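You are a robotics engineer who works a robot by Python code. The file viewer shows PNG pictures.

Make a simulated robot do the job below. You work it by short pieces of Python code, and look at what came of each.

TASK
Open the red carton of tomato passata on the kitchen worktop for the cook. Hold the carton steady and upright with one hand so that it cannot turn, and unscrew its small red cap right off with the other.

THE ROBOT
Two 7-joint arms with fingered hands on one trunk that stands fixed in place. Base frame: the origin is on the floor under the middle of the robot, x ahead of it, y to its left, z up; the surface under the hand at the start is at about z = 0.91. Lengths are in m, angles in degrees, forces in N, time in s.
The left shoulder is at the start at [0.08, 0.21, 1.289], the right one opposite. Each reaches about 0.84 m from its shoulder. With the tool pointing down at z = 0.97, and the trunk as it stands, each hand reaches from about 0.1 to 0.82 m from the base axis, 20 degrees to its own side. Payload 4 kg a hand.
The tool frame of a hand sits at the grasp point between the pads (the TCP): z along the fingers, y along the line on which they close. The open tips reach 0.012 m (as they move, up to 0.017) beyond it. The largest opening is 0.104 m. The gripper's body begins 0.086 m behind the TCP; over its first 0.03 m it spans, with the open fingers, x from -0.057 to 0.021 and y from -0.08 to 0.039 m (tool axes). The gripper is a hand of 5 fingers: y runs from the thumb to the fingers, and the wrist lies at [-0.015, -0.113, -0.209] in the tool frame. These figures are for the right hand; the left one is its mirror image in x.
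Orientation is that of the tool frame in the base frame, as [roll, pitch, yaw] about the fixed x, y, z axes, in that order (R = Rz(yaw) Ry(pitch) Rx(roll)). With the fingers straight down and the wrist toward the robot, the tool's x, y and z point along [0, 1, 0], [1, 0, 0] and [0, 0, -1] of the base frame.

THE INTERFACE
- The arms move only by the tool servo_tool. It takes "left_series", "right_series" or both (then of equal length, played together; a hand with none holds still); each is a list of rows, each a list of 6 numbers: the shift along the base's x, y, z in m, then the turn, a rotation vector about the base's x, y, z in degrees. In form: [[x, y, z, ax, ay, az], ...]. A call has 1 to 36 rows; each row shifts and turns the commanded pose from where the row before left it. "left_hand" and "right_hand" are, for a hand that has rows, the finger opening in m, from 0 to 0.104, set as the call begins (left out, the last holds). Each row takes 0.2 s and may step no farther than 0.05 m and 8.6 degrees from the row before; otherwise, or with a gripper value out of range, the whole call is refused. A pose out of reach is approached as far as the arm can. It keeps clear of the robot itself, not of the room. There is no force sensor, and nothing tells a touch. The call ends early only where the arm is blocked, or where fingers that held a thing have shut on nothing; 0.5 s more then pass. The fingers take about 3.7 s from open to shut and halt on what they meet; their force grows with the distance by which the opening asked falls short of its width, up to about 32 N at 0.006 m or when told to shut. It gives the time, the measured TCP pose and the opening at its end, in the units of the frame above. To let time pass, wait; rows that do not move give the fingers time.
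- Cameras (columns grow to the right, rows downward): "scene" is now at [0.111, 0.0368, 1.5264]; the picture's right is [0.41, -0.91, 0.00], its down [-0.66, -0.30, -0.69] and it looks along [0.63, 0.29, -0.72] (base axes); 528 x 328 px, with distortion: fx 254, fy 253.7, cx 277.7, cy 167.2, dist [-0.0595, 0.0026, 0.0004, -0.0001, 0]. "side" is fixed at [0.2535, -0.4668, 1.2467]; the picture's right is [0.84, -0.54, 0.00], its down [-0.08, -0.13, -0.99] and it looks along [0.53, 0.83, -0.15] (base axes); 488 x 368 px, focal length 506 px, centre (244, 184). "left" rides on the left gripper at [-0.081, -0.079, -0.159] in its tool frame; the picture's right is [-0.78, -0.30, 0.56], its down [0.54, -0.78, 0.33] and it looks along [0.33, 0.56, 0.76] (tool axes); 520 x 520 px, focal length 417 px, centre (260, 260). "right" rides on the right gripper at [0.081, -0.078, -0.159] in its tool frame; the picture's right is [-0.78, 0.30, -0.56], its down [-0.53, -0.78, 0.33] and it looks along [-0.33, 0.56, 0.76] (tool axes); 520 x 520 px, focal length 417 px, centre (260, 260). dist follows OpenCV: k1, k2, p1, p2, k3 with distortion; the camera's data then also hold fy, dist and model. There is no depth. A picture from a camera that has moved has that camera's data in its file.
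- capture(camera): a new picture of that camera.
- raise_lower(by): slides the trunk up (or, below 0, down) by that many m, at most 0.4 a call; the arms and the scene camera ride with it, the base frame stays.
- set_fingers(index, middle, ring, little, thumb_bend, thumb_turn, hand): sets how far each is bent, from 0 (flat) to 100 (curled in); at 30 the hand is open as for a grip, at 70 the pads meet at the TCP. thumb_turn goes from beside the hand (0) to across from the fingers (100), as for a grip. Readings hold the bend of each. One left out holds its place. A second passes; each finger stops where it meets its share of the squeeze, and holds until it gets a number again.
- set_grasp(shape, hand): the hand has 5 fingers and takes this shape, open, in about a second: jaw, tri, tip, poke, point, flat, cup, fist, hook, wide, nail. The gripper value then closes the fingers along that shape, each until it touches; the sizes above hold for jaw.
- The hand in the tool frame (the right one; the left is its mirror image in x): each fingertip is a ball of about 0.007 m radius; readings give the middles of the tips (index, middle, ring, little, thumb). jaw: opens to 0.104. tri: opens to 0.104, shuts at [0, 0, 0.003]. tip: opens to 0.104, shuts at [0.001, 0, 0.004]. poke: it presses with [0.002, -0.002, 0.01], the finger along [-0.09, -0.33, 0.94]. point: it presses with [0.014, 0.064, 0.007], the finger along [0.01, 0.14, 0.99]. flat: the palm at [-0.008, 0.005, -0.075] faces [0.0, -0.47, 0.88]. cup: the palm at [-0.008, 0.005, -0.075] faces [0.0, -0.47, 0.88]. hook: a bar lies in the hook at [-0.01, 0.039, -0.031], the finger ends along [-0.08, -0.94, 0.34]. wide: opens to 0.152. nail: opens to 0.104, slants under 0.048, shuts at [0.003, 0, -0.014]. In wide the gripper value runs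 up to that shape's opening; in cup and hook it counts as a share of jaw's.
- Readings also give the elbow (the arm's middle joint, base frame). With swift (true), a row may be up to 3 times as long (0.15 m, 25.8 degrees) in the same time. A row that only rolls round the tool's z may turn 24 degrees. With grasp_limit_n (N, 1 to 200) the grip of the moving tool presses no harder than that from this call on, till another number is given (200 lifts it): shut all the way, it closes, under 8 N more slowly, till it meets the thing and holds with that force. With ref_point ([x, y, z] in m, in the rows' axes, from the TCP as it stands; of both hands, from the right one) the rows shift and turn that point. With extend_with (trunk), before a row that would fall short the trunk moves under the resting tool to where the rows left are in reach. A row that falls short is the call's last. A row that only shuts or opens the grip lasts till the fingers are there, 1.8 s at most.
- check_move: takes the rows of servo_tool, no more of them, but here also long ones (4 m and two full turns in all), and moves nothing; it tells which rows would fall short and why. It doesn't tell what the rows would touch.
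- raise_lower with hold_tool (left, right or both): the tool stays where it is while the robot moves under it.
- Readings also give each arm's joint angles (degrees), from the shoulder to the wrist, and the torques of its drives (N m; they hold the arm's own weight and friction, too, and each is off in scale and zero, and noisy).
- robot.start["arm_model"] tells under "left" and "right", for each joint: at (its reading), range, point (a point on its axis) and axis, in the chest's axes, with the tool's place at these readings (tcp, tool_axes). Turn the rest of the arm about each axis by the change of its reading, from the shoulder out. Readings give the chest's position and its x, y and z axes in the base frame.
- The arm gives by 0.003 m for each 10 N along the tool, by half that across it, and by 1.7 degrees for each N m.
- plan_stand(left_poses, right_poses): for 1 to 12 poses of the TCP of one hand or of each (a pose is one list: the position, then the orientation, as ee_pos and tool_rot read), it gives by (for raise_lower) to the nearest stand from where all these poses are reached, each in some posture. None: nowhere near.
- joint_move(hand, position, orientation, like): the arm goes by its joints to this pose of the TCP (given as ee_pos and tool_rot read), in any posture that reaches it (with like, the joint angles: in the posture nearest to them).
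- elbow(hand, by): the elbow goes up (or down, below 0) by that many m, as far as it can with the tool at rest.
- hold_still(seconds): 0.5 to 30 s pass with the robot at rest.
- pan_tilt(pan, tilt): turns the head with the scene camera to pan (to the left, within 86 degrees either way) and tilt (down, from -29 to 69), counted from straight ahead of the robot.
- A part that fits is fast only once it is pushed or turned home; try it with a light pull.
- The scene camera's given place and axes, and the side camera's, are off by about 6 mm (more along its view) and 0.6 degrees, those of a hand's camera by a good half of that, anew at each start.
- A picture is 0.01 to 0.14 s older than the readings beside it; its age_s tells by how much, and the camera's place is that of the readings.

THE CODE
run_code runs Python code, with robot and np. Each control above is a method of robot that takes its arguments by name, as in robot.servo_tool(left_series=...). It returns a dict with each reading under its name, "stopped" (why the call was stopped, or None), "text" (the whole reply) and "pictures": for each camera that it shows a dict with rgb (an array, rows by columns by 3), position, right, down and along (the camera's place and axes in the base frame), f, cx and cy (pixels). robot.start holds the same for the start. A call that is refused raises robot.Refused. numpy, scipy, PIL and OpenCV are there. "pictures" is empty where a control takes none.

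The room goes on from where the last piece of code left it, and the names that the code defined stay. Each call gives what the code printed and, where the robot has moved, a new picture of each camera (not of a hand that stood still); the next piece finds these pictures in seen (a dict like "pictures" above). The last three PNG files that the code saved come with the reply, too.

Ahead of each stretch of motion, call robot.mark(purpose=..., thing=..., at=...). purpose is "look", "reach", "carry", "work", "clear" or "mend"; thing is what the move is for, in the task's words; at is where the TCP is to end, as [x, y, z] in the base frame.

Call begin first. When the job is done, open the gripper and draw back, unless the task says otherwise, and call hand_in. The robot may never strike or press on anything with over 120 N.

Request:
begin()

```text
The code runs in /workdir/runs/start0.
time: 0.0
left_ee_pos: [0.5306, 0.299, 1.2057]
left_tool_rot: [-180.0, 0.1, 90.1]
left_gripper_width: 0.1038
left_shape: jaw
left_bend: [30.0, 30.0, 30.0, 30.0, 30.0, 97.0]
left_fingertips: [[-0.006, 0.0581, 0.0031], [0.0113, 0.0591, 0.0047], [0.0275, 0.0596, -0.0003], [0.0427, 0.0572, -0.0186], [-0.0004, -0.0588, 0.0018]]
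left_joint angles: [40.9, 68.3, -30.7, 95.9, 42.7, -111.3, 14.9]
left_joint torques: [-0.17, 17.9, 3.35, 2.08, -0.26, 0.8, 0.02]
left_elbow: [0.2813, 0.3961, 1.1615]
right_ee_pos: [0.4917, -0.0874, 1.1974]
right_tool_rot: [-179.9, 0.0, 90.1]
right_gripper_width: 0.1037
right_shape: jaw
right_bend: [30.0, 30.0, 30.0, 30.0, 30.0, 97.0]
right_fingertips: [[0.0057, 0.058, 0.0022], [-0.0112, 0.0589, 0.0041], [-0.0285, 0.0588, 0.0], [-0.0432, 0.0569, -0.0194], [0.0003, -0.0587, 0.0022]]
right_joint angles: [-44.4, 64.1, 29.5, 104.6, -44.0, -115.5, -15.5]
right_joint torques: [0.05, 11.03, -1.89, 2.21, 0.33, 0.97, 0.07]
right_elbow: [0.2597, -0.0225, 1.1411]
trunk travel left (down, up): [-0.664, 0.176]
chest position: [0.0038, 0.0025, 1.2885]
chest axes: [[1.0, 0.0004, -0.0028], [-0.0004, 1.0, -0.0012], [0.0028, 0.0012, 1.0]]
head pan, tilt: [24.5, 46.3]
at 0 s; pictures: scene, right, left, side
```

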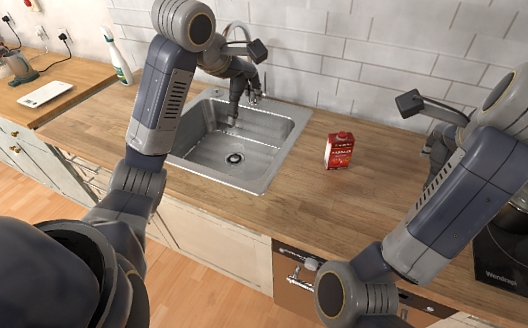

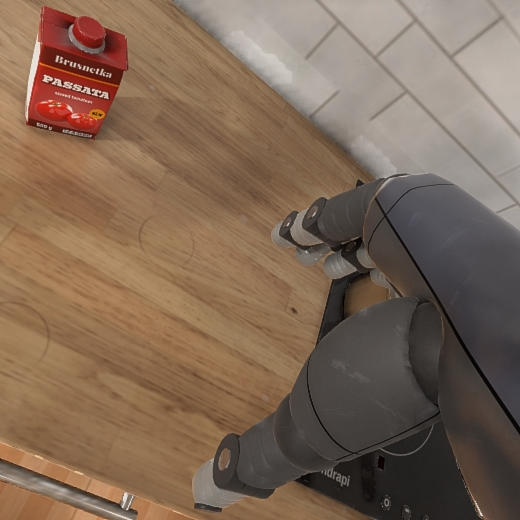

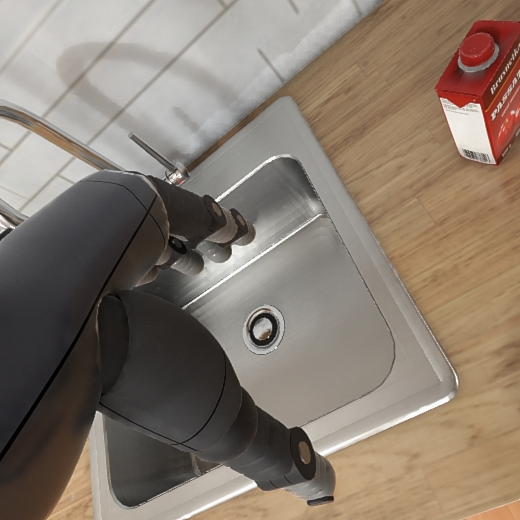

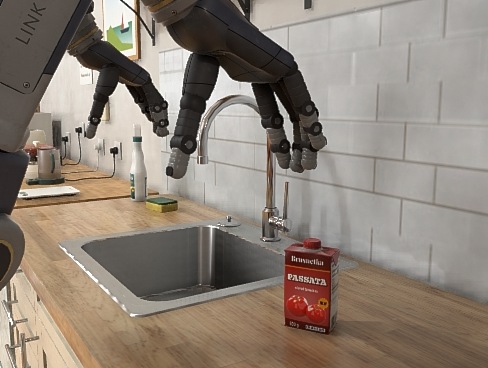

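```python
import numpy as np, cv2, pickle
from PIL import Image
S=robot.start
print(S.keys())
for k,v in S['pictures'].items():
    print(k,{a:(b if a!='rgb' else b.shape) for a,b in v.items()})
print(S['arm_model'])
def crop(p,box,s,name):
    im=Image.fromarray(p['rgb']).crop(box).resize(((box[2]-box[0])*s,(box[3]-box[1])*s),Image.BICUBIC)
    im.save(name)
P0=S['pictures']
crop(P0['right'],(10,0,150,150),6,'r.png')
crop(P0['left'],(410,10,520,180),6,'l.png')
crop(P0['side'],(265,225,360,345),8,'s.png')
```

```text
dict_keys(['stopped', 'text', 'time', 'left_ee_pos', 'left_tool_rot', 'left_gripper_width', 'left_shape', 'left_bend', 'left_fingertips', 'left_joint angles', 'left_joint torques', 'left_elbow', 'right_ee_pos', 'right_tool_rot', 'right_gripper_width', 'right_shape', 'right_bend', 'right_fingertips', 'right_joint angles', 'right_joint torques', 'right_elbow', 'trunk travel left (down, up)', 'chest position', 'chest axes', 'head pan, tilt', 'pictures', 'arm_model'])
scene {'position': array([0.111 , 0.0368, 1.5264]), 'right': array([ 0.4145, -0.9101,  0.    ]), 'down': array([-0.6598, -0.3005, -0.6887]), 'along': array([ 0.6268,  0.2855, -0.725 ]), 'f': 254.0, 'cx': 277.7, 'cy': 167.2, 'fy': 253.7, 'dist': array([-0.0595,  0.0026,  0.0004, -0.0001,  0.    ]), 'model': 'radial', 'age_s': 0.034, 'rgb': (328, 528, 3)}
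right {'position': array([ 0.4152, -0.0063,  1.3547]), 'right': array([ 0.2984, -0.7743,  0.558 ]), 'down': array([-0.7758, -0.5374, -0.3309]), 'along': array([ 0.5561, -0.3342, -0.761 ]), 'f': 417.2, 'cx': 260.0, 'cy': 260.0, 'age_s': 0.031, 'rgb': (520, 520, 3)}
left {'position': array([0.4538, 0.2193, 1.3648]), 'right': array([-0.2957, -0.7778, -0.5546]), 'down': array([-0.778 ,  0.533 , -0.3327]), 'along': array([ 0.5544,  0.333 , -0.7627]), 'f': 417.2, 'cx': 260.0, 'cy': 260.0, 'age_s': 0.012, 'rgb': (520, 520, 3)}
side {'position': array([ 0.2535, -0.4668,  1.2467]), 'right': array([ 0.8445, -0.5356,  0.    ]), 'down': array([-0.0803, -0.1265, -0.9887]), 'along': array([ 0.5296,  0.8349, -0.1498]), 'f': 505.5, 'cx': 244.0, 'cy': 184.0, 'age_s': 0.043, 'rgb': (368, 488, 3)}
{'left': {'at': [40.92, 68.26, -30.72, 95.89, 42.66, -111.28, 14.87], 'range': [[-107.0, 107.0], [-66.0, 124.0], [-147.0, 147.0], [2.0, 147.0], [-164.0, 164.0], [-115.0, 115.0], [-172.0, 172.0]], 'point': [[0.0762, 0.2083, 0.0706], [0.0764, 0.2084, 0.0006], [0.1397, 0.2632, -0.0325], [0.2758, 0.3946, -0.1258], [0.3085, 0.3599, -0.0401], [0.41, 0.3109, 0.1299], [0.4524, 0.311, 0.0742]], 'axis': [[-0.0028, -0.0012, 1.0], [0.655, -0.7556, 0.0009], [-0.7029, -0.6089, 0.3677], [0.4215, -0.773, -0.4742], [-0.4979, 0.2398, -0.8334], [-0.2038, -0.9664, -0.1564], [-0.6048, -0.0014, 0.7964]], 'slides': [False, False, False, False, False, False, False], 'tcp': [0.5243, 0.2963, -0.0789], 'tool_axes': [[-0.0006, 1.0, 0.0012], [1.0, 0.0006, 0.0038], [0.0038, 0.0012, -1.0]]}, 'right': {'at': [-44.41, 64.09, 29.51, 104.6, -44.04, -115.47, -15.55], 'range': [[-107.0, 107.0], [-66.0, 124.0], [-147.0, 147.0], [2.0, 147.0], [-164.0, 164.0], [-115.0, 115.0], [-172.0, 172.0]], 'point': [[0.0762, -0.2117, 0.0701], [0.0764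, -0.2116, 0.0001], [0.1344, -0.1549, -0.039], [0.2573, -0.0209, -0.146], [0.2832, -0.0559, -0.0581], [0.3714, -0.1054, 0.119], [0.4137, -0.1053, 0.0633]], 'axis': [[0.0028, 0.0012, -1.0], [0.6998, -0.7144, 0.0011], [0.6437, 0.63, -0.4345], [0.4564, -0.7718, -0.4428], [0.4322, -0.2427, 0.8685], [-0.2126, -0.9634, -0.1634], [0.6054, 0.0014, -0.7959]], 'slides': [False, False, False, False, False, False, False], 'tcp': [0.4858, -0.0901, -0.0897], 'tool_axes': [[-0.0007, 1.0, 0.0012], [1.0, 0.0007, 0.0045], [0.0045, 0.0012, -1.0]]}}
at 0 s; pictures: r.png, l.png, s.png
```

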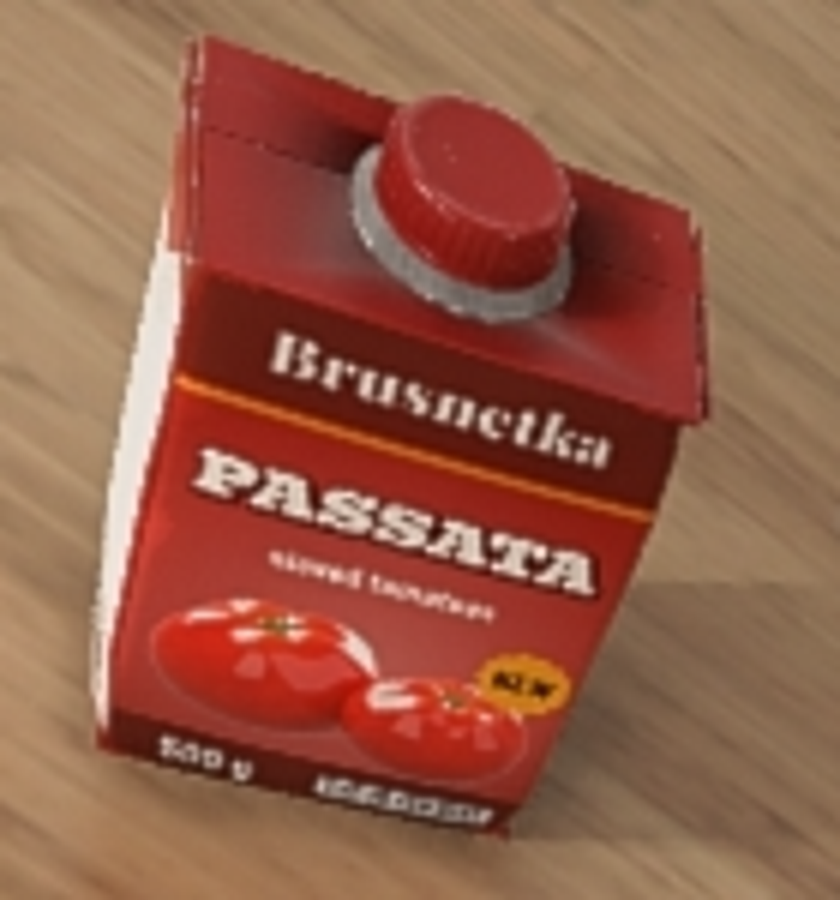

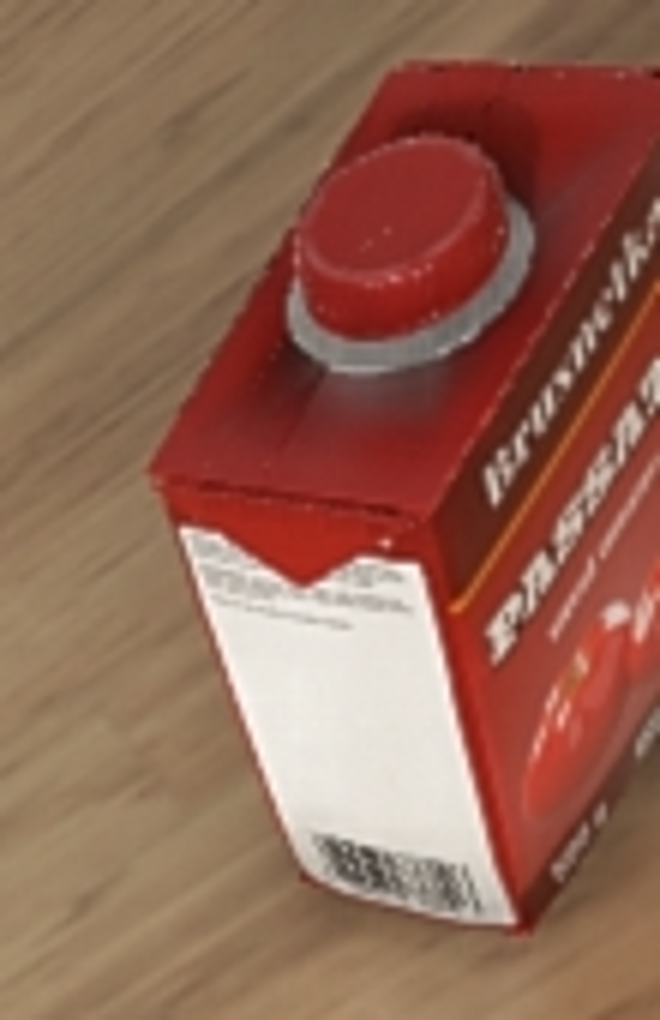

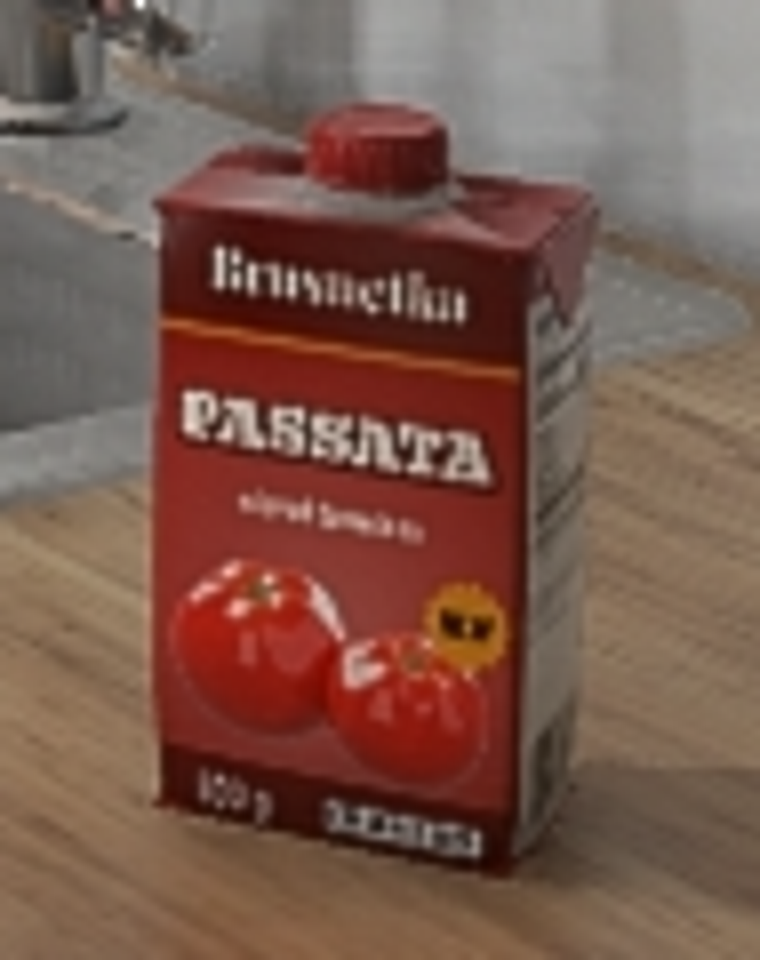

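```python
from scipy.spatial.transform import Rotation as Rot
from scipy.optimize import least_squares
np.set_printoptions(precision=4,suppress=True,linewidth=150)
def ray(p,u,v):
    if 'dist' in p:
        K=np.array([[p['f'],0,p['cx']],[0,p['fy'],p['cy']],[0,0,1]])
        x,y=cv2.undistortPoints(np.array([[[u,v]]],float),K,np.array(p['dist']))[0,0]
    else: x,y=(u-p['cx'])/p['f'],(v-p['cy'])/p['f']
    d=p['along']+x*p['right']+y*p['down']; return np.array(p['position']),d/np.linalg.norm(d)
def proj(p,X):
    d=np.array(X)-p['position']; z=d@p['along']; x=d@p['right']/z; y=d@p['down']/z
    if 'dist' in p:
        k=p['dist']; r2=x*x+y*y; s=1+k[0]*r2+k[1]*r2*r2
        x,y=x*s+2*k[2]*x*y+k[3]*(r2+2*x*x),y*s+k[2]*(r2+2*y*y)+2*k[3]*x*y
        return np.array([p['cx']+p['f']*x,p['cy']+p['fy']*y])
    return np.array([p['cx']+p['f']*x,p['cy']+p['f']*y])
def tri(obs):
    A=np.zeros((3,3));b=np.zeros(3)
    for p,(u,v) in obs:
        o,d=ray(p,u,v);M=np.eye(3)-np.outer(d,d);A+=M;b+=M@o
    X=np.linalg.solve(A,b)
    return X,[np.round(proj(p,X)-uv,1) for p,uv in obs]
def onz(p,uv,z):
    o,d=ray(p,*uv);return o+d*(z-o[2])/d[2]
cr=lambda x,y:(10+x/6,y/6); cl=lambda x,y:(410+x/6,10+y/6); cs=lambda x,y:(265+x/8,225+y/8)
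obs={'TFL':dict(right=cr(192,255),left=cl(428,520),side=cs(158,205)),
'TFR':dict(right=cr(700,422),side=cs(530,255)),
'TBL':dict(right=cr(200,38),left=cl(150,475),side=cs(225,148)),
'TBR':dict(right=cr(695,212),left=cl(395,63),side=cs(597,190)),
'BFL':dict(right=cr(100,748),left=cl(527,935),side=cs(158,803)),
'BFR':dict(right=cr(508,836),side=cs(512,875)),
'cap':dict(right=cr(477,165),left=cl(398,205),side=cs(378,120))}
for k,o in obs.items():
    print(k,*tri([(P0[c],uv) for c,uv in o.items()]))
    if 'left' in o: print('   hands',*tri([(P0[c],uv) for c,uv in o.items() if c!='side']))
crop(P0['scene'],(305,115,375,185),10,'sc.png')
Image.fromarray(P0['scene']['rgb']).resize((1584,984),Image.BICUBIC).save('sc2.png')
Image.fromarray(P0['side']['rgb']).resize((1464,1104),Image.BICUBIC).save('s2.png')
```

```text
TFL [0.7008 0.1189 1.0376] [array([-1.8,  3.3]), array([-1. ,  1.7]), array([ 2., -2.])]
   hands [0.7    0.1183 1.0416] [array([-0.8,  0.9]), array([-0.5, -1.3])]
TFR [0.7384 0.0581 1.0366] [array([-3.2,  2. ]), array([ 2. , -1.6])]
TBL [0.7349 0.1403 1.0391] [array([-3. ,  2.1]), array([0.4, 2.5]), array([ 2.8, -2.3])]
   hands [0.7368 0.1394 1.0409] [array([-0.3,  0.4]), array([-0.2, -0.6])]
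TBR [0.7735 0.0782 1.0394] [array([-2.3,  2.3]), array([-0.2,  1.7]), array([ 2.1, -2.2])]
   hands [0.7744 0.0775 1.0416] [array([-0.6,  0.7]), array([-0.4, -1.1])]
BFL [0.7019 0.1175 0.9185] [array([-1.8,  1.3]), array([0.2, 1.3]), array([ 2.2, -1.3])]
   hands [0.7034 0.1168 0.9195] [array([-0.3,  0.3]), array([-0.2, -0.5])]
BFR [0.7375 0.0577 0.9184] [array([-2.3,  1.4]), array([ 1.9, -1.2])]
cap [0.7362 0.0984 1.0536] [array([-1.1,  2.2]), array([-0.3,  2.8]), array([ 1.9, -2.1])]
   hands [0.7357 0.0979 1.057 ] [array([-0. ,  0.1]), array([-0. , -0.2])]
at 0 s; pictures: sc.png, sc2.png, s2.png
```

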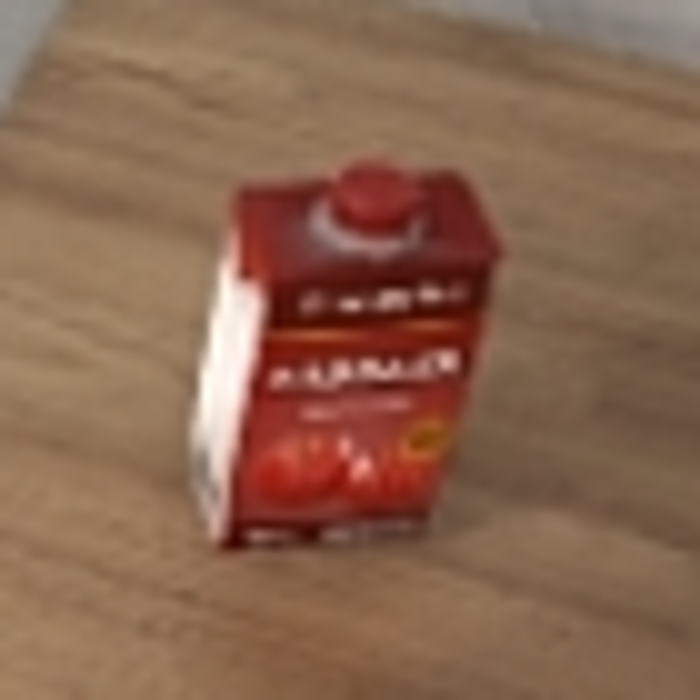

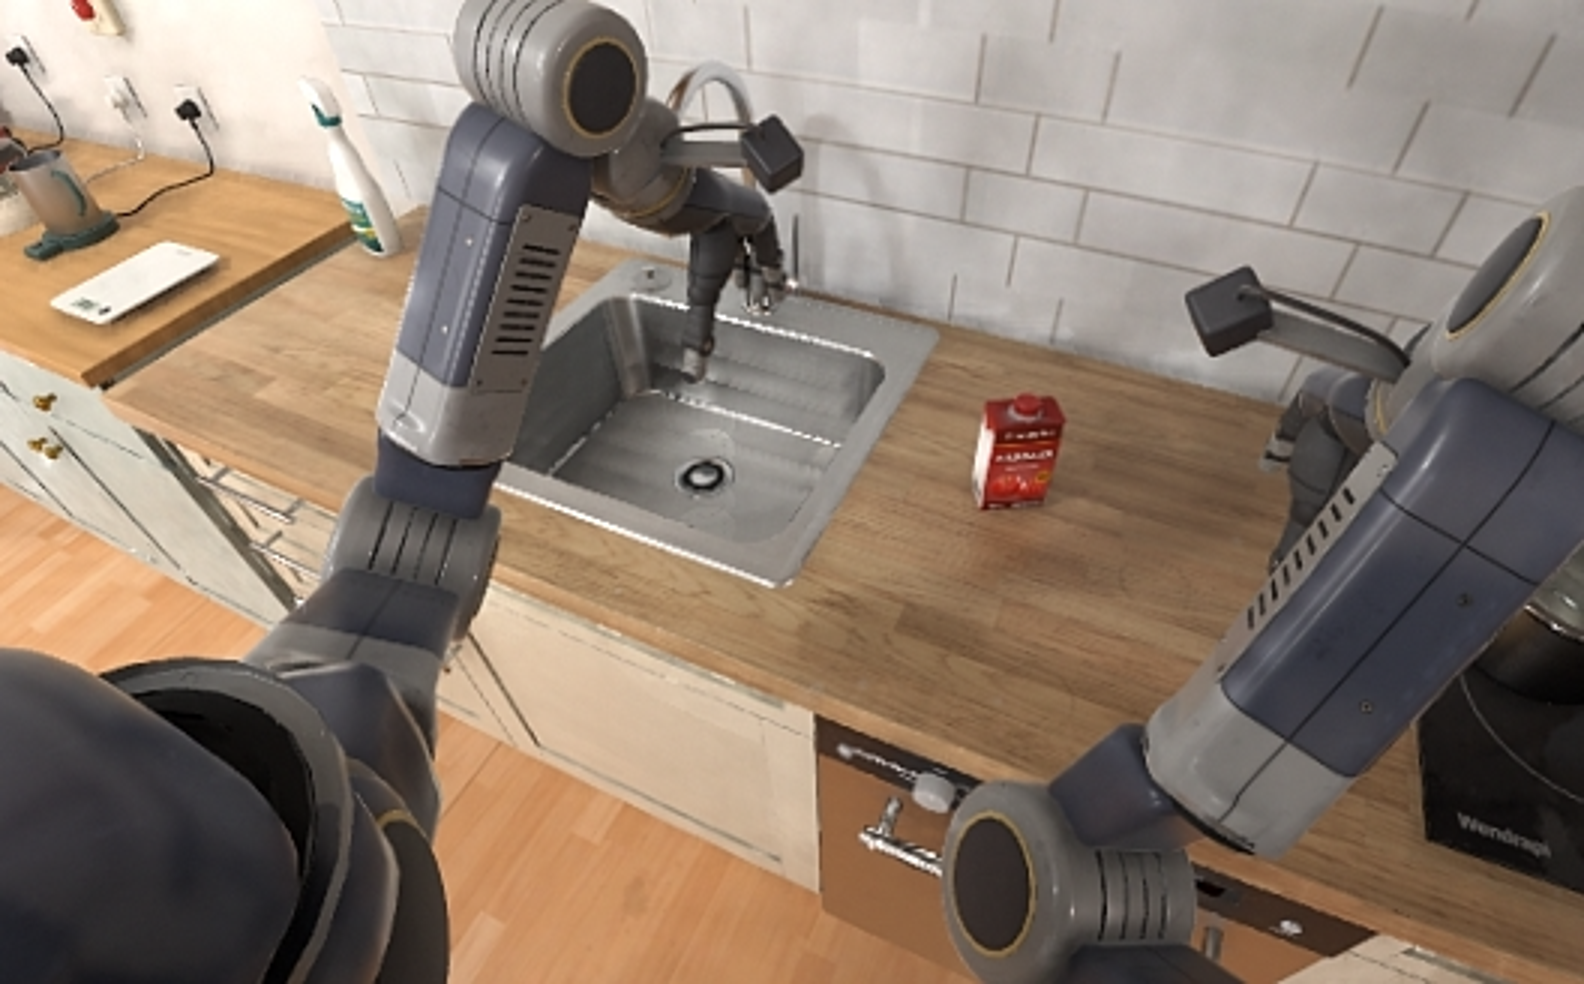

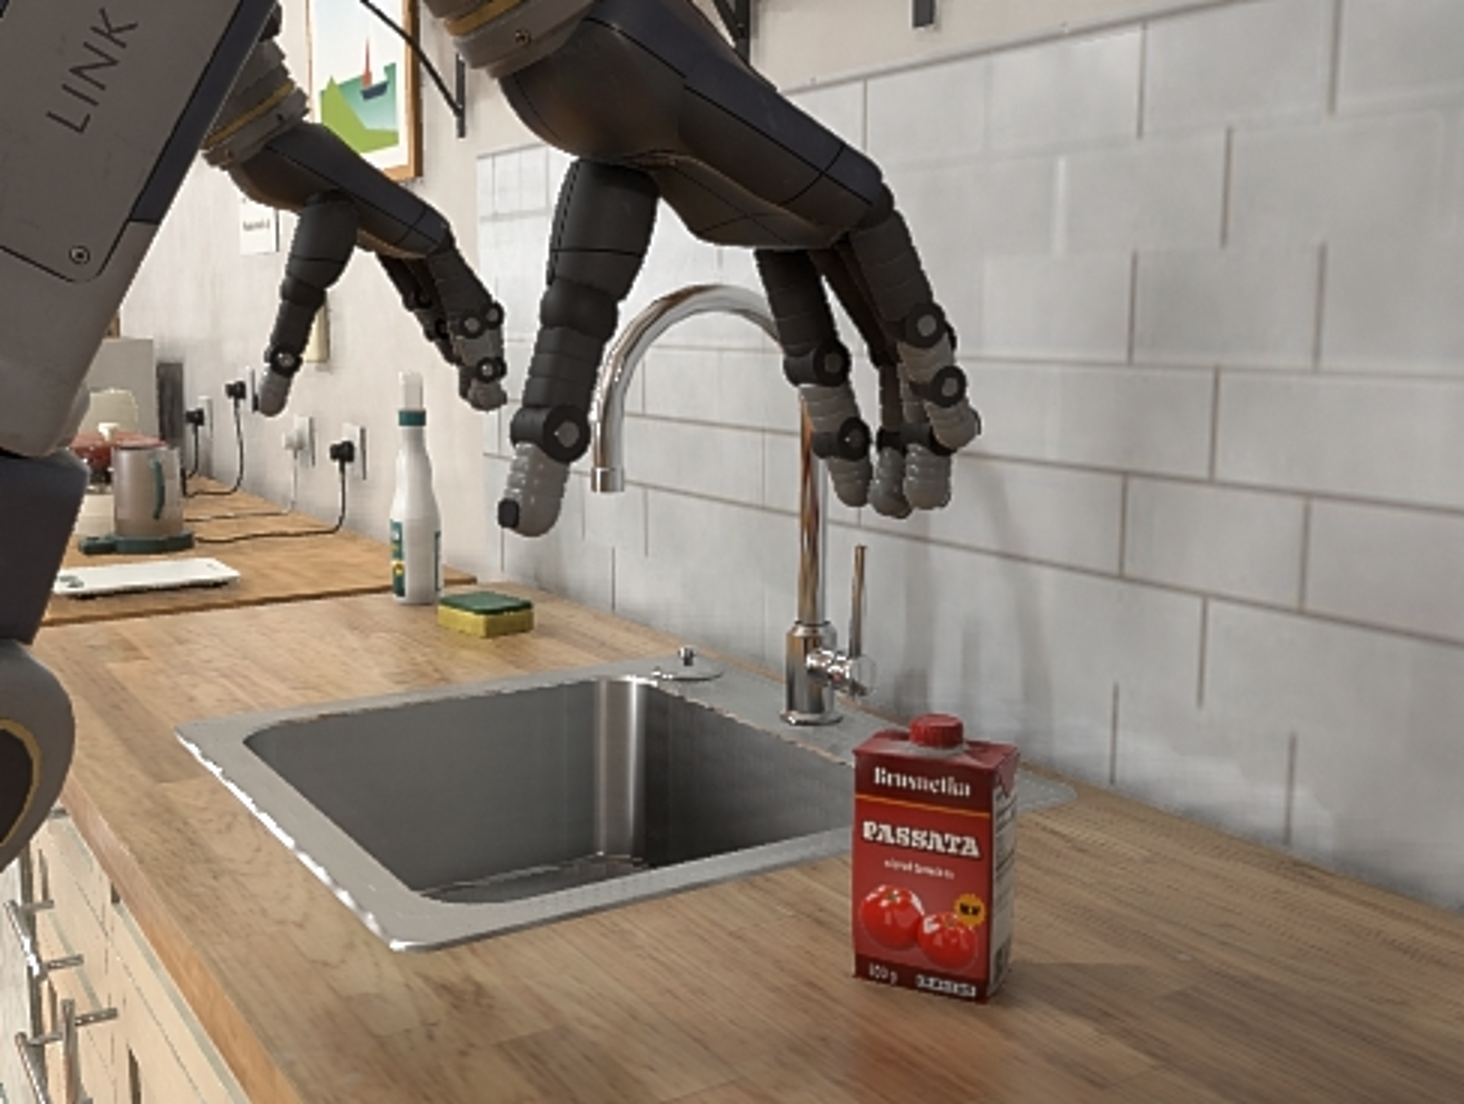

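```python
AM=S['arm_model']
def fk(side,q,chest=None,axes=None,full=False):
    m=AM[side]; R=np.eye(3); t=np.zeros(3); pts=[]
    for i in range(7):
        a=np.array(m['axis'][i]);a/=np.linalg.norm(a);p=np.array(m['point'][i])
        pts.append(R@p+t)
        Ri=Rot.from_rotvec(a*np.radians(q[i]-m['at'][i])).as_matrix()
        t=R@(p-Ri@p)+t;R=R@Ri
    c=np.array(S['chest position'] if chest is None else chest);A=np.array(S['chest axes'] if axes is None else axes).T
    P=c+A@(R@np.array(m['tcp'])+t);RR=A@R@np.array(m['tool_axes']).T
    if full: return P,RR,[c+A@p for p in pts]
    return P,RR
def rpy(R): return Rot.from_matrix(R).as_euler('xyz',degrees=True)
def Rm(r): return Rot.from_euler('xyz',r,degrees=True).as_matrix()
for s in('left','right'):
    P,R=fk(s,S[s+'_joint angles']);print(P,rpy(R))
for q4 in (2,10,20,30,40):
    q=list(S['left_joint angles']);q[3]=q4
    _,_,pts=fk('left',q,full=True);print(q4,np.linalg.norm(pts[5]-pts[1]))
C=np.array([0.737,0.098])
def down(yaw): return [180,0,90+yaw]
def row_to(p0,r0,p1,R1):
    return list(np.array(p1)-np.array(p0))+list(Rot.from_matrix(R1@Rm(r0).T).as_rotvec(degrees=True))
for side in ('left','right'):
  for yaw in (-75,-65,-55,-45,-10,25,35,45,55):
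    r=robot.plan_stand(**{side+'_poses':[[C[0],C[1],1.055]+down(yaw)]})
    print(side,yaw,r['text'][:200])
```

```text
[0.5277 0.2987 1.2081] [179.9215   0.0176  90.0337]
[ 0.4893 -0.0874  1.1976] [179.9084  -0.0546  90.0571]
2 0.5992184309990687
10 0.5942351075235631
20 0.5839389717443568
30 0.569198703815442
40 0.550126485166657
left -75 by: None
left -65 by: None
left -55 by: None
left -45 by: None
left -10 by: 0.0
left 25 by: 0.0
left 35 by: None
left 45 by: None
left 55 by: None
right -75 by: None
right -65 by: None
right -55 by: None
right -45 by: None
right -10 by: None
right 25 by: None
right 35 by: None
right 45 by: None
right 55 by: None
at 0 s; pictures: scene, side
```

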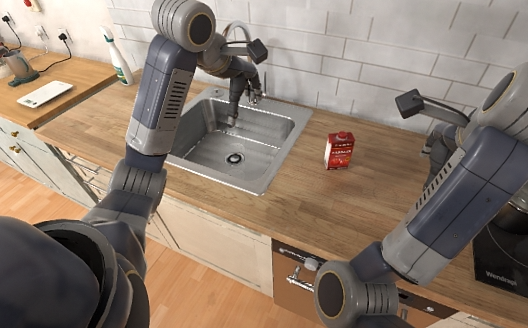

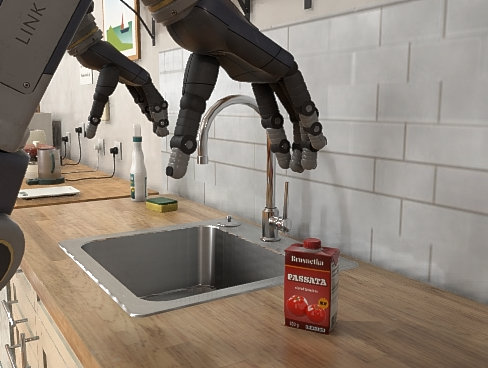

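```python
def holdR(tilt,head=32.0):
    h=np.radians(head);t=np.radians(tilt)
    z=np.array([np.cos(h)*np.cos(t),np.sin(h)*np.cos(t),-np.sin(t)]);y=np.array([np.sin(h),-np.cos(h),0]);x=np.cross(y,z)
    return np.c_[x,y,z]
shR=np.array([0.08,-0.21,1.289]);shL=np.array([0.08,0.21,1.289])
for tilt in (0,10,20,30,40):
    R=holdR(tilt);p=np.array([C[0],C[1],0.985])
    w=p+R@[-0.015,-0.113,-0.209]
    r=robot.check_move(right_series=[row_to(S['right_ee_pos'],S['right_tool_rot'],p,R)])
    print(tilt,w,np.linalg.norm(w-shR),r['text'][:400])
    print('   ',robot.plan_stand(right_poses=[list(p)+list(rpy(R))])['text'])
for sgn in (1,-1):
    rows=[row_to(S['left_ee_pos'],S['left_tool_rot'],[C[0],C[1],1.055],Rm(down(-5)))]+[[0,0,0,0,0,5*sgn]]*14
    r=robot.check_move(left_series=rows);print(r['text'])
```

```text
0 [0.4999 0.0831 0.97  ] 0.6032839111694321 every row is in reach
right fingertips at the last pose, as now bent (base frame): [[0.77, 0.049, 0.991], [0.771, 0.049, 0.974], [0.768, 0.047, 0.957], [0.75, 0.039, 0.942], [0.707, 0.148, 0.985]]
solution.py:74: UserWarning: Gimbal lock detected. Setting third angle to zero since it is not possible to uniquely determine all angles.
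    by: -0.3
10 [0.5004 0.0834 1.0065] 0.585293941222363 every row is in reach
right fingertips at the last pose, as now bent (base frame): [[0.77, 0.05, 0.99], [0.769, 0.048, 0.973], [0.763, 0.044, 0.957], [0.744, 0.035, 0.946], [0.707, 0.148, 0.984]]
    by: -0.3
20 [0.5062 0.087  1.0424] 0.575072591346217 every row is in reach
right fingertips at the last pose, as now bent (base frame): [[0.771, 0.05, 0.989], [0.768, 0.047, 0.973], [0.759, 0.042, 0.958], [0.739, 0.031, 0.951], [0.707, 0.148, 0.984]]
    by: -0.2
30 [0.5173 0.0939 1.0765] 0.5733500817118424 every row is in reach
right fingertips at the last pose, as now bent (base frame): [[0.772, 0.051, 0.988], [0.766, 0.046, 0.973], [0.756, 0.04, 0.96], [0.734, 0.029, 0.957], [0.707, 0.148, 0.984]]
    by: -0.2
40 [0.5332 0.1039 1.1079] 0.5802539064437622 every row is in reach
right fingertips at the last pose, as now bent (base frame): [[0.772, 0.051, 0.987], [0.764, 0.045, 0.974], [0.752, 0.037, 0.963], [0.731, 0.026, 0.964], [0.706, 0.148, 0.983]]
    by: -0.2
left hand would fall short: row 13, 14, 15 (row 13: joint 4 at its end (1 is at the shoulder); short by 0.003 m and 5.0 degrees; no clear posture reaches the last pose from here; it does with the tool turned by [-13.0, -27.0, 0.0] degrees about the base axes; with extend_with the robot looks for a place from which the rows are in reach)
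left fingertips at the last pose, as now bent (base frame): [[0.766, 0.147, 1.053], [0.751, 0.155, 1.052], [0.736, 0.163, 1.056], [0.721, 0.167, 1.075], [0.711, 0.044, 1.054]]
left hand would fall short: row 12, 13, 14, 15 (row 12: joint 4 at its end (1 is at the shoulder); short by 0.002 m and 6.0 degrees; no clear posture reaches the last pose from here; it does with the tool turned by [8.0, -29.0, 0.0] degrees about the base axes; with extend_with the robot looks for a place from which the rows are in reach)
left fingertips at the last pose, as now bent (base frame): [[0.745, 0.039, 1.053], [0.762, 0.043, 1.052], [0.779, 0.046, 1.056], [0.792, 0.053, 1.075], [0.721, 0.154, 1.054]]
at 0 s; pictures: scene, side
```

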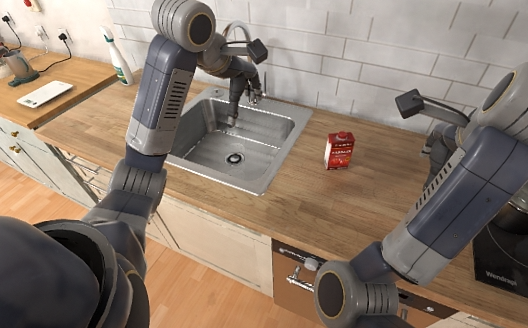

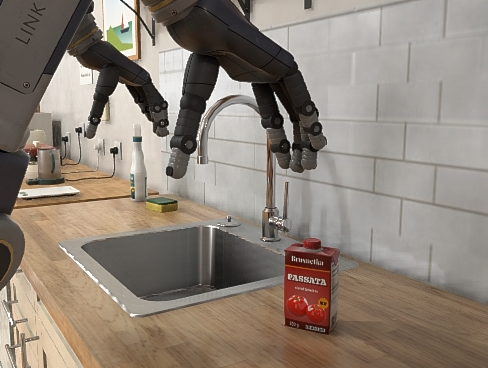

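```python
csc=lambda x,y:(305+x/10,115+y/10)
for k,uv in dict(TFL=(268,285),TFR=(500,258),TBL=(238,190),TBR=(458,172),BFL=(222,548),BFR=(428,538),cap=(377,185)).items(): obs[k]['scene']=csc(*uv)
obs['BBL']=dict(left=cl(303,880)); obs['BBR']=dict(side=cs(575,790))
def model(v):
    x,y,z0,yaw,w,d,h,hc=v[:8];a=np.radians(yaw);f=np.array([np.cos(a),np.sin(a),0]);l=np.array([-np.sin(a),np.cos(a),0]);c=np.array([x,y,z0]);M={}
    for tb,zz in(('T',h),('B',0)):
        for fb,s1 in(('F',-1),('B',1)):
            for lr,s2 in(('L',1),('R',-1)): M[tb+fb+lr]=c+s1*d/2*f+s2*w/2*l+[0,0,zz]
    M['cap']=c+[0,0,h+hc];return M
cams=['left','right','side','scene']
def corr(p,e):
    R=np.c_[p['right'],p['down'],p['along']];q=dict(p);q['position']=p['position']+R@e[:3]
    R2=R@Rot.from_rotvec(np.radians(e[3:])).as_matrix();q['right'],q['down'],q['along']=R2.T;return q
OB=[(c,P0[c],k,np.array(uv)) for k,o in obs.items() for c,uv in o.items()]
def fit(OB,show=True):
    def res(v):
        M=model(v);r=[]
        for c,p,k,uv in OB:
            i=cams.index(c);X=M[k] if isinstance(k,str) else k
            dist=np.linalg.norm(X-p['position']);sg=np.hypot(0.6,p['f']*0.0007/dist)
            r+=list((proj(corr(p,v[8+6*i:14+6*i]),X)-uv)/sg)
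        for i,c in enumerate(cams):
            s=0.55 if i<2 else 1;e=v[8+6*i:14+6*i];r+=list(e[:3]/(np.array([.004,.004,.006])*s))+list(e[3:]/(0.4*s))
        r.append((v[2]-0.91)/0.005)
        return np.array(r)
    o=least_squares(res,np.r_[0.737,0.098,0.915,32,.072,.042,.122,.015,np.zeros(24)],x_scale='jac')
    cov=np.linalg.inv(o.jac.T@o.jac)
    if show: print(o.x[:8],'\n sd',np.sqrt(np.diag(cov))[:8],'\n',o.x[8:].reshape(4,6),'rms',np.sqrt(np.mean(o.fun**2)))
    return o.x
V=fit(OB)
def ease(t): t=np.clip(t,0,1);return t*t*(3-2*t)
def path(p0,R0,p1,R1,n,ctrl=None,rot_end=1.0):
    p0=np.array(p0,float);p1=np.array(p1,float);rv=Rot.from_matrix(R1@R0.T).as_rotvec();out=[]
    for i in range(n+1):
        s=ease(i/n)
        p=p0+(p1-p0)*s if ctrl is None else (1-s)**2*p0+2*s*(1-s)*np.array(ctrl)+s*s*p1
        out.append((p,Rot.from_rotvec(rv*ease(i/n/rot_end)).as_matrix()@R0))
    return out
def rows(ps): return [[float(x) for x in np.r_[b[0]-a[0],Rot.from_matrix(b[1]@a[1].T).as_rotvec(degrees=True)]] for a,b in zip(ps,ps[1:])]
C=V[:2];hd=V[3];fw=np.array([np.cos(np.radians(hd)),np.sin(np.radians(hd)),0])
RH=holdR(15,hd);pre=np.r_[C,0.998]-0.075*fw
pR=path(S['right_ee_pos'],Rm(S['right_tool_rot']),pre,RH,20,ctrl=pre-0.1*fw+[0,0,0.05])
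pL=path(S['left_ee_pos'],Rm(S['left_tool_rot']),[C[0]-0.015,C[1]+0.015,1.14],Rm(down(-45)),20,ctrl=[0.66,0.17,1.2])
print(np.abs(np.linalg.norm(np.array(rows(pR))[:,3:],axis=1)).max())
box=np.array([[x,y,z] for x in(-.058,.024) for y in(-.068,.074) for z in(-.129,.011)])
for (p,R),(pl,Rl) in zip(pR[::2],pL[::2]):
    b=p+box@R.T;print(p,'minz %.3f'%b[:,2].min(),'front %.3f'%((b-np.r_[C,0])@fw).max(),'wrist',p+R@[-.015,-.113,-.209],'camdist %.3f'%np.linalg.norm(p+R@[.081,-.078,-.159]-pl-Rl@[-.081,-.079,-.159]))
print(robot.check_move(left_series=rows(pL),right_series=rows(pR))['text'])
```

```text
[ 0.7399  0.0995  0.9154 31.0433  0.0724  0.0422  0.1199  0.0148] 
 sd [0.0033 0.002  0.0036 0.4075 0.0007 0.0007 0.001  0.0007] 
 [[-0.0008  0.0008  0.0017 -0.1951 -0.076   0.0429]
 [-0.0011  0.0011  0.0022 -0.054  -0.2405  0.0318]
 [ 0.001  -0.0012 -0.003   0.0177  0.2864  0.1742]
 [ 0.003  -0.0016 -0.0034  0.2517  0.3129  0.1509]] rms 0.6300654527300045
6.931774696736196
[ 0.4917 -0.0874  1.1974] minz 1.186 front -0.233 wrist [ 0.3791 -0.1026  1.4066] camdist 0.228
[ 0.4972 -0.082   1.1891] minz 1.175 front -0.226 wrist [ 0.3803 -0.1013  1.3956] camdist 0.221
[ 0.512  -0.0678  1.1674] minz 1.145 front -0.207 wrist [ 0.3831 -0.0971  1.3654] camdist 0.205
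[ 0.5336 -0.0478  1.1375] minz 1.104 front -0.181 wrist [ 0.3869 -0.0889  1.3205] camdist 0.188
[ 0.5593 -0.0249  1.1045] minz 1.059 front -0.153 wrist [ 0.3915 -0.0751  1.2657] camdist 0.178
[ 0.5869 -0.002   1.0729] minz 1.018 front -0.126 wrist [ 0.3975 -0.055   1.2071] camdist 0.178
[0.6138 0.0189 1.0455] minz 0.984 front -0.103 wrist [ 0.406  -0.0293  1.1511] camdist 0.185
[0.6381 0.0364 1.0242] minz 0.961 front -0.084 wrist [ 0.4167 -0.0011  1.1032] camdist 0.194
[0.6577 0.0496 1.0095] minz 0.947 front -0.070 wrist [0.4281 0.0251 1.0674] camdist 0.203
[0.6709 0.0579 1.0009] minz 0.941 front -0.061 wrist [0.4374 0.0443 1.0453] camdist 0.208
[0.6757 0.0608 0.998 ] minz 0.939 front -0.058 wrist [0.4411 0.0515 1.0376] camdist 0.210
every row is in reach
left fingertips at the last pose, as now bent (base frame): [[0.761, 0.068, 1.138], [0.773, 0.079, 1.137], [0.786, 0.091, 1.141], [0.795, 0.103, 1.16], [0.682, 0.155, 1.139]]
right fingertips at the last pose, as now bent (base frame): [[0.709, 0.012, 1.003], [0.706, 0.01, 0.986], [0.699, 0.006, 0.971], [0.679, -0.004, 0.961], [0.646, 0.112, 0.997]]
at 0 s; pictures: scene, side
```

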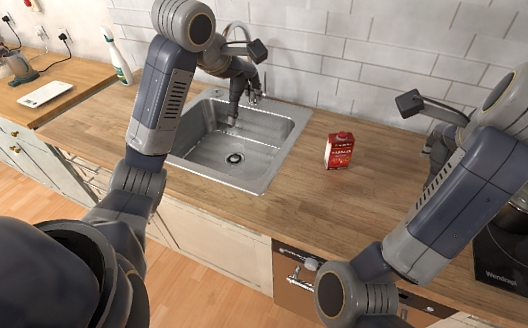

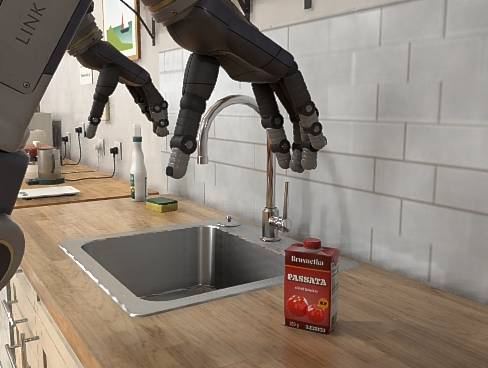

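```python
def brief(r,sides=('left','right')):
    print('stopped:',r['stopped'],'t',r['time'],'chest',r.get('chest position'))
    for s in sides:
        for k in('ee_pos','tool_rot','gripper_width','bend','fingertips','joint angles','joint torques','elbow'):
            if s+'_'+k in r: print(' ',s,k,r[s+'_'+k])
robot.mark(purpose='reach',thing='red carton of tomato passata',at=[float(C[0]),float(C[1]),0.985])
r=robot.servo_tool(right_series=rows(pR),right_hand=0.104)
cmdR=pR[-1];brief(r);r1=r
```

```text
stopped: None t 5.2 chest [0.0036, 0.0027, 1.2885]
  left ee_pos [0.5304, 0.2985, 1.2058]
  left tool_rot [-179.9, 0.1, 90.1]
  left gripper_width 0.1038
  left bend [30.0, 30.0, 30.0, 30.0, 30.0, 97.0]
  left fingertips [[-0.006, 0.0581, 0.0031], [0.0113, 0.0591, 0.0047], [0.0275, 0.0596, -0.0003], [0.0427, 0.0572, -0.0186], [-0.0004, -0.0588, 0.0018]]
  left joint angles [40.8, 68.3, -30.7, 95.9, 42.7, -111.4, 15.0]
  left joint torques [0.42, 17.98, 3.7, 2.56, -0.27, 0.77, 0.01]
  left elbow [0.2813, 0.3961, 1.1615]
  right ee_pos [0.6741, 0.0602, 0.9992]
  right tool_rot [178.7, -75.0, 32.1]
  right gripper_width 0.1038
  right bend [30.0, 30.0, 30.0, 30.0, 30.0, 97.0]
  right fingertips [[0.0057, 0.058, 0.0022], [-0.0112, 0.0589, 0.0041], [-0.0285, 0.0588, 0.0], [-0.0432, 0.0569, -0.0194], [0.0003, -0.0587, 0.0022]]
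  right joint angles [-63.2, 40.5, 55.7, 57.3, -108.1, -26.2, 160.2]
  right joint torques [0.22, 10.59, -2.65, 6.11, -0.51, 0.33, 0.03]
  right elbow [0.1475, -0.0373, 1.0524]
at 5 s; pictures: scene, right, side
```

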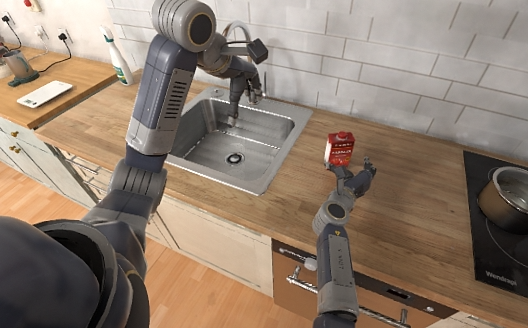

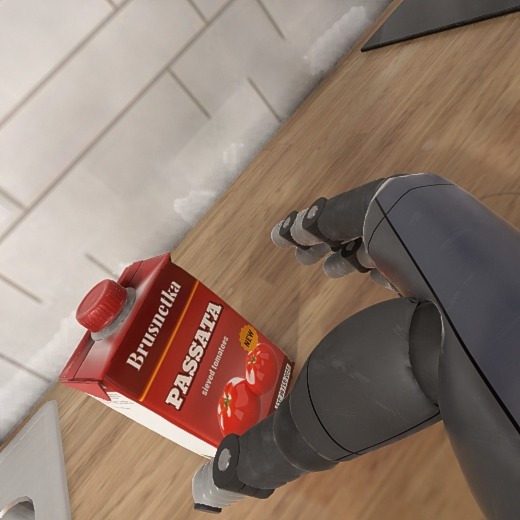

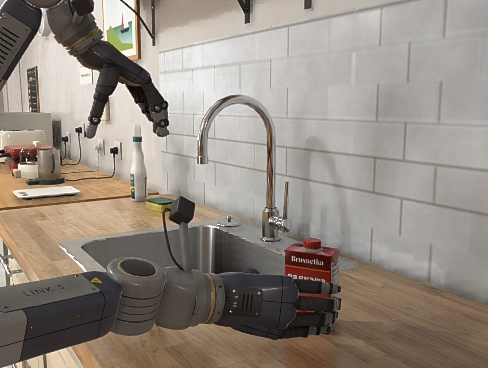

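```python
P1=dict(seen)
def cam(c,p,V): i=cams.index(c);return corr(p,V[8+6*i:14+6*i])
def overlay(p,pts,box,s,name,pc=None):
    im=np.array(Image.fromarray(p['rgb']).crop(box).resize(((box[2]-box[0])*s,(box[3]-box[1])*s),Image.BICUBIC))
    for X in pts:
        u=(proj(pc or p,X)-box[:2])*s;cv2.drawMarker(im,(int(u[0]),int(u[1])),(0,255,0),cv2.MARKER_CROSS,9,1)
    Image.fromarray(im).save(name)
def tips(r,s): return np.array(r[s+'_ee_pos'])+np.array(r[s+'_fingertips'])@Rm(r[s+'_tool_rot']).T
pts=list(model(V).values())+list(tips(r,'right'))
overlay(P1['right'],pts,(50,200,340,520),4,'r.png',cam('right',P1['right'],V))
overlay(P1['side'],pts,(250,225,360,350),8,'s.png',cam('side',P1['side'],V))
overlay(P1['scene'],pts,(305,115,395,205),10,'sc.png',cam('scene',P1['scene'],V))
```

```text
at 5 s; pictures: r.png, s.png, sc.png
```

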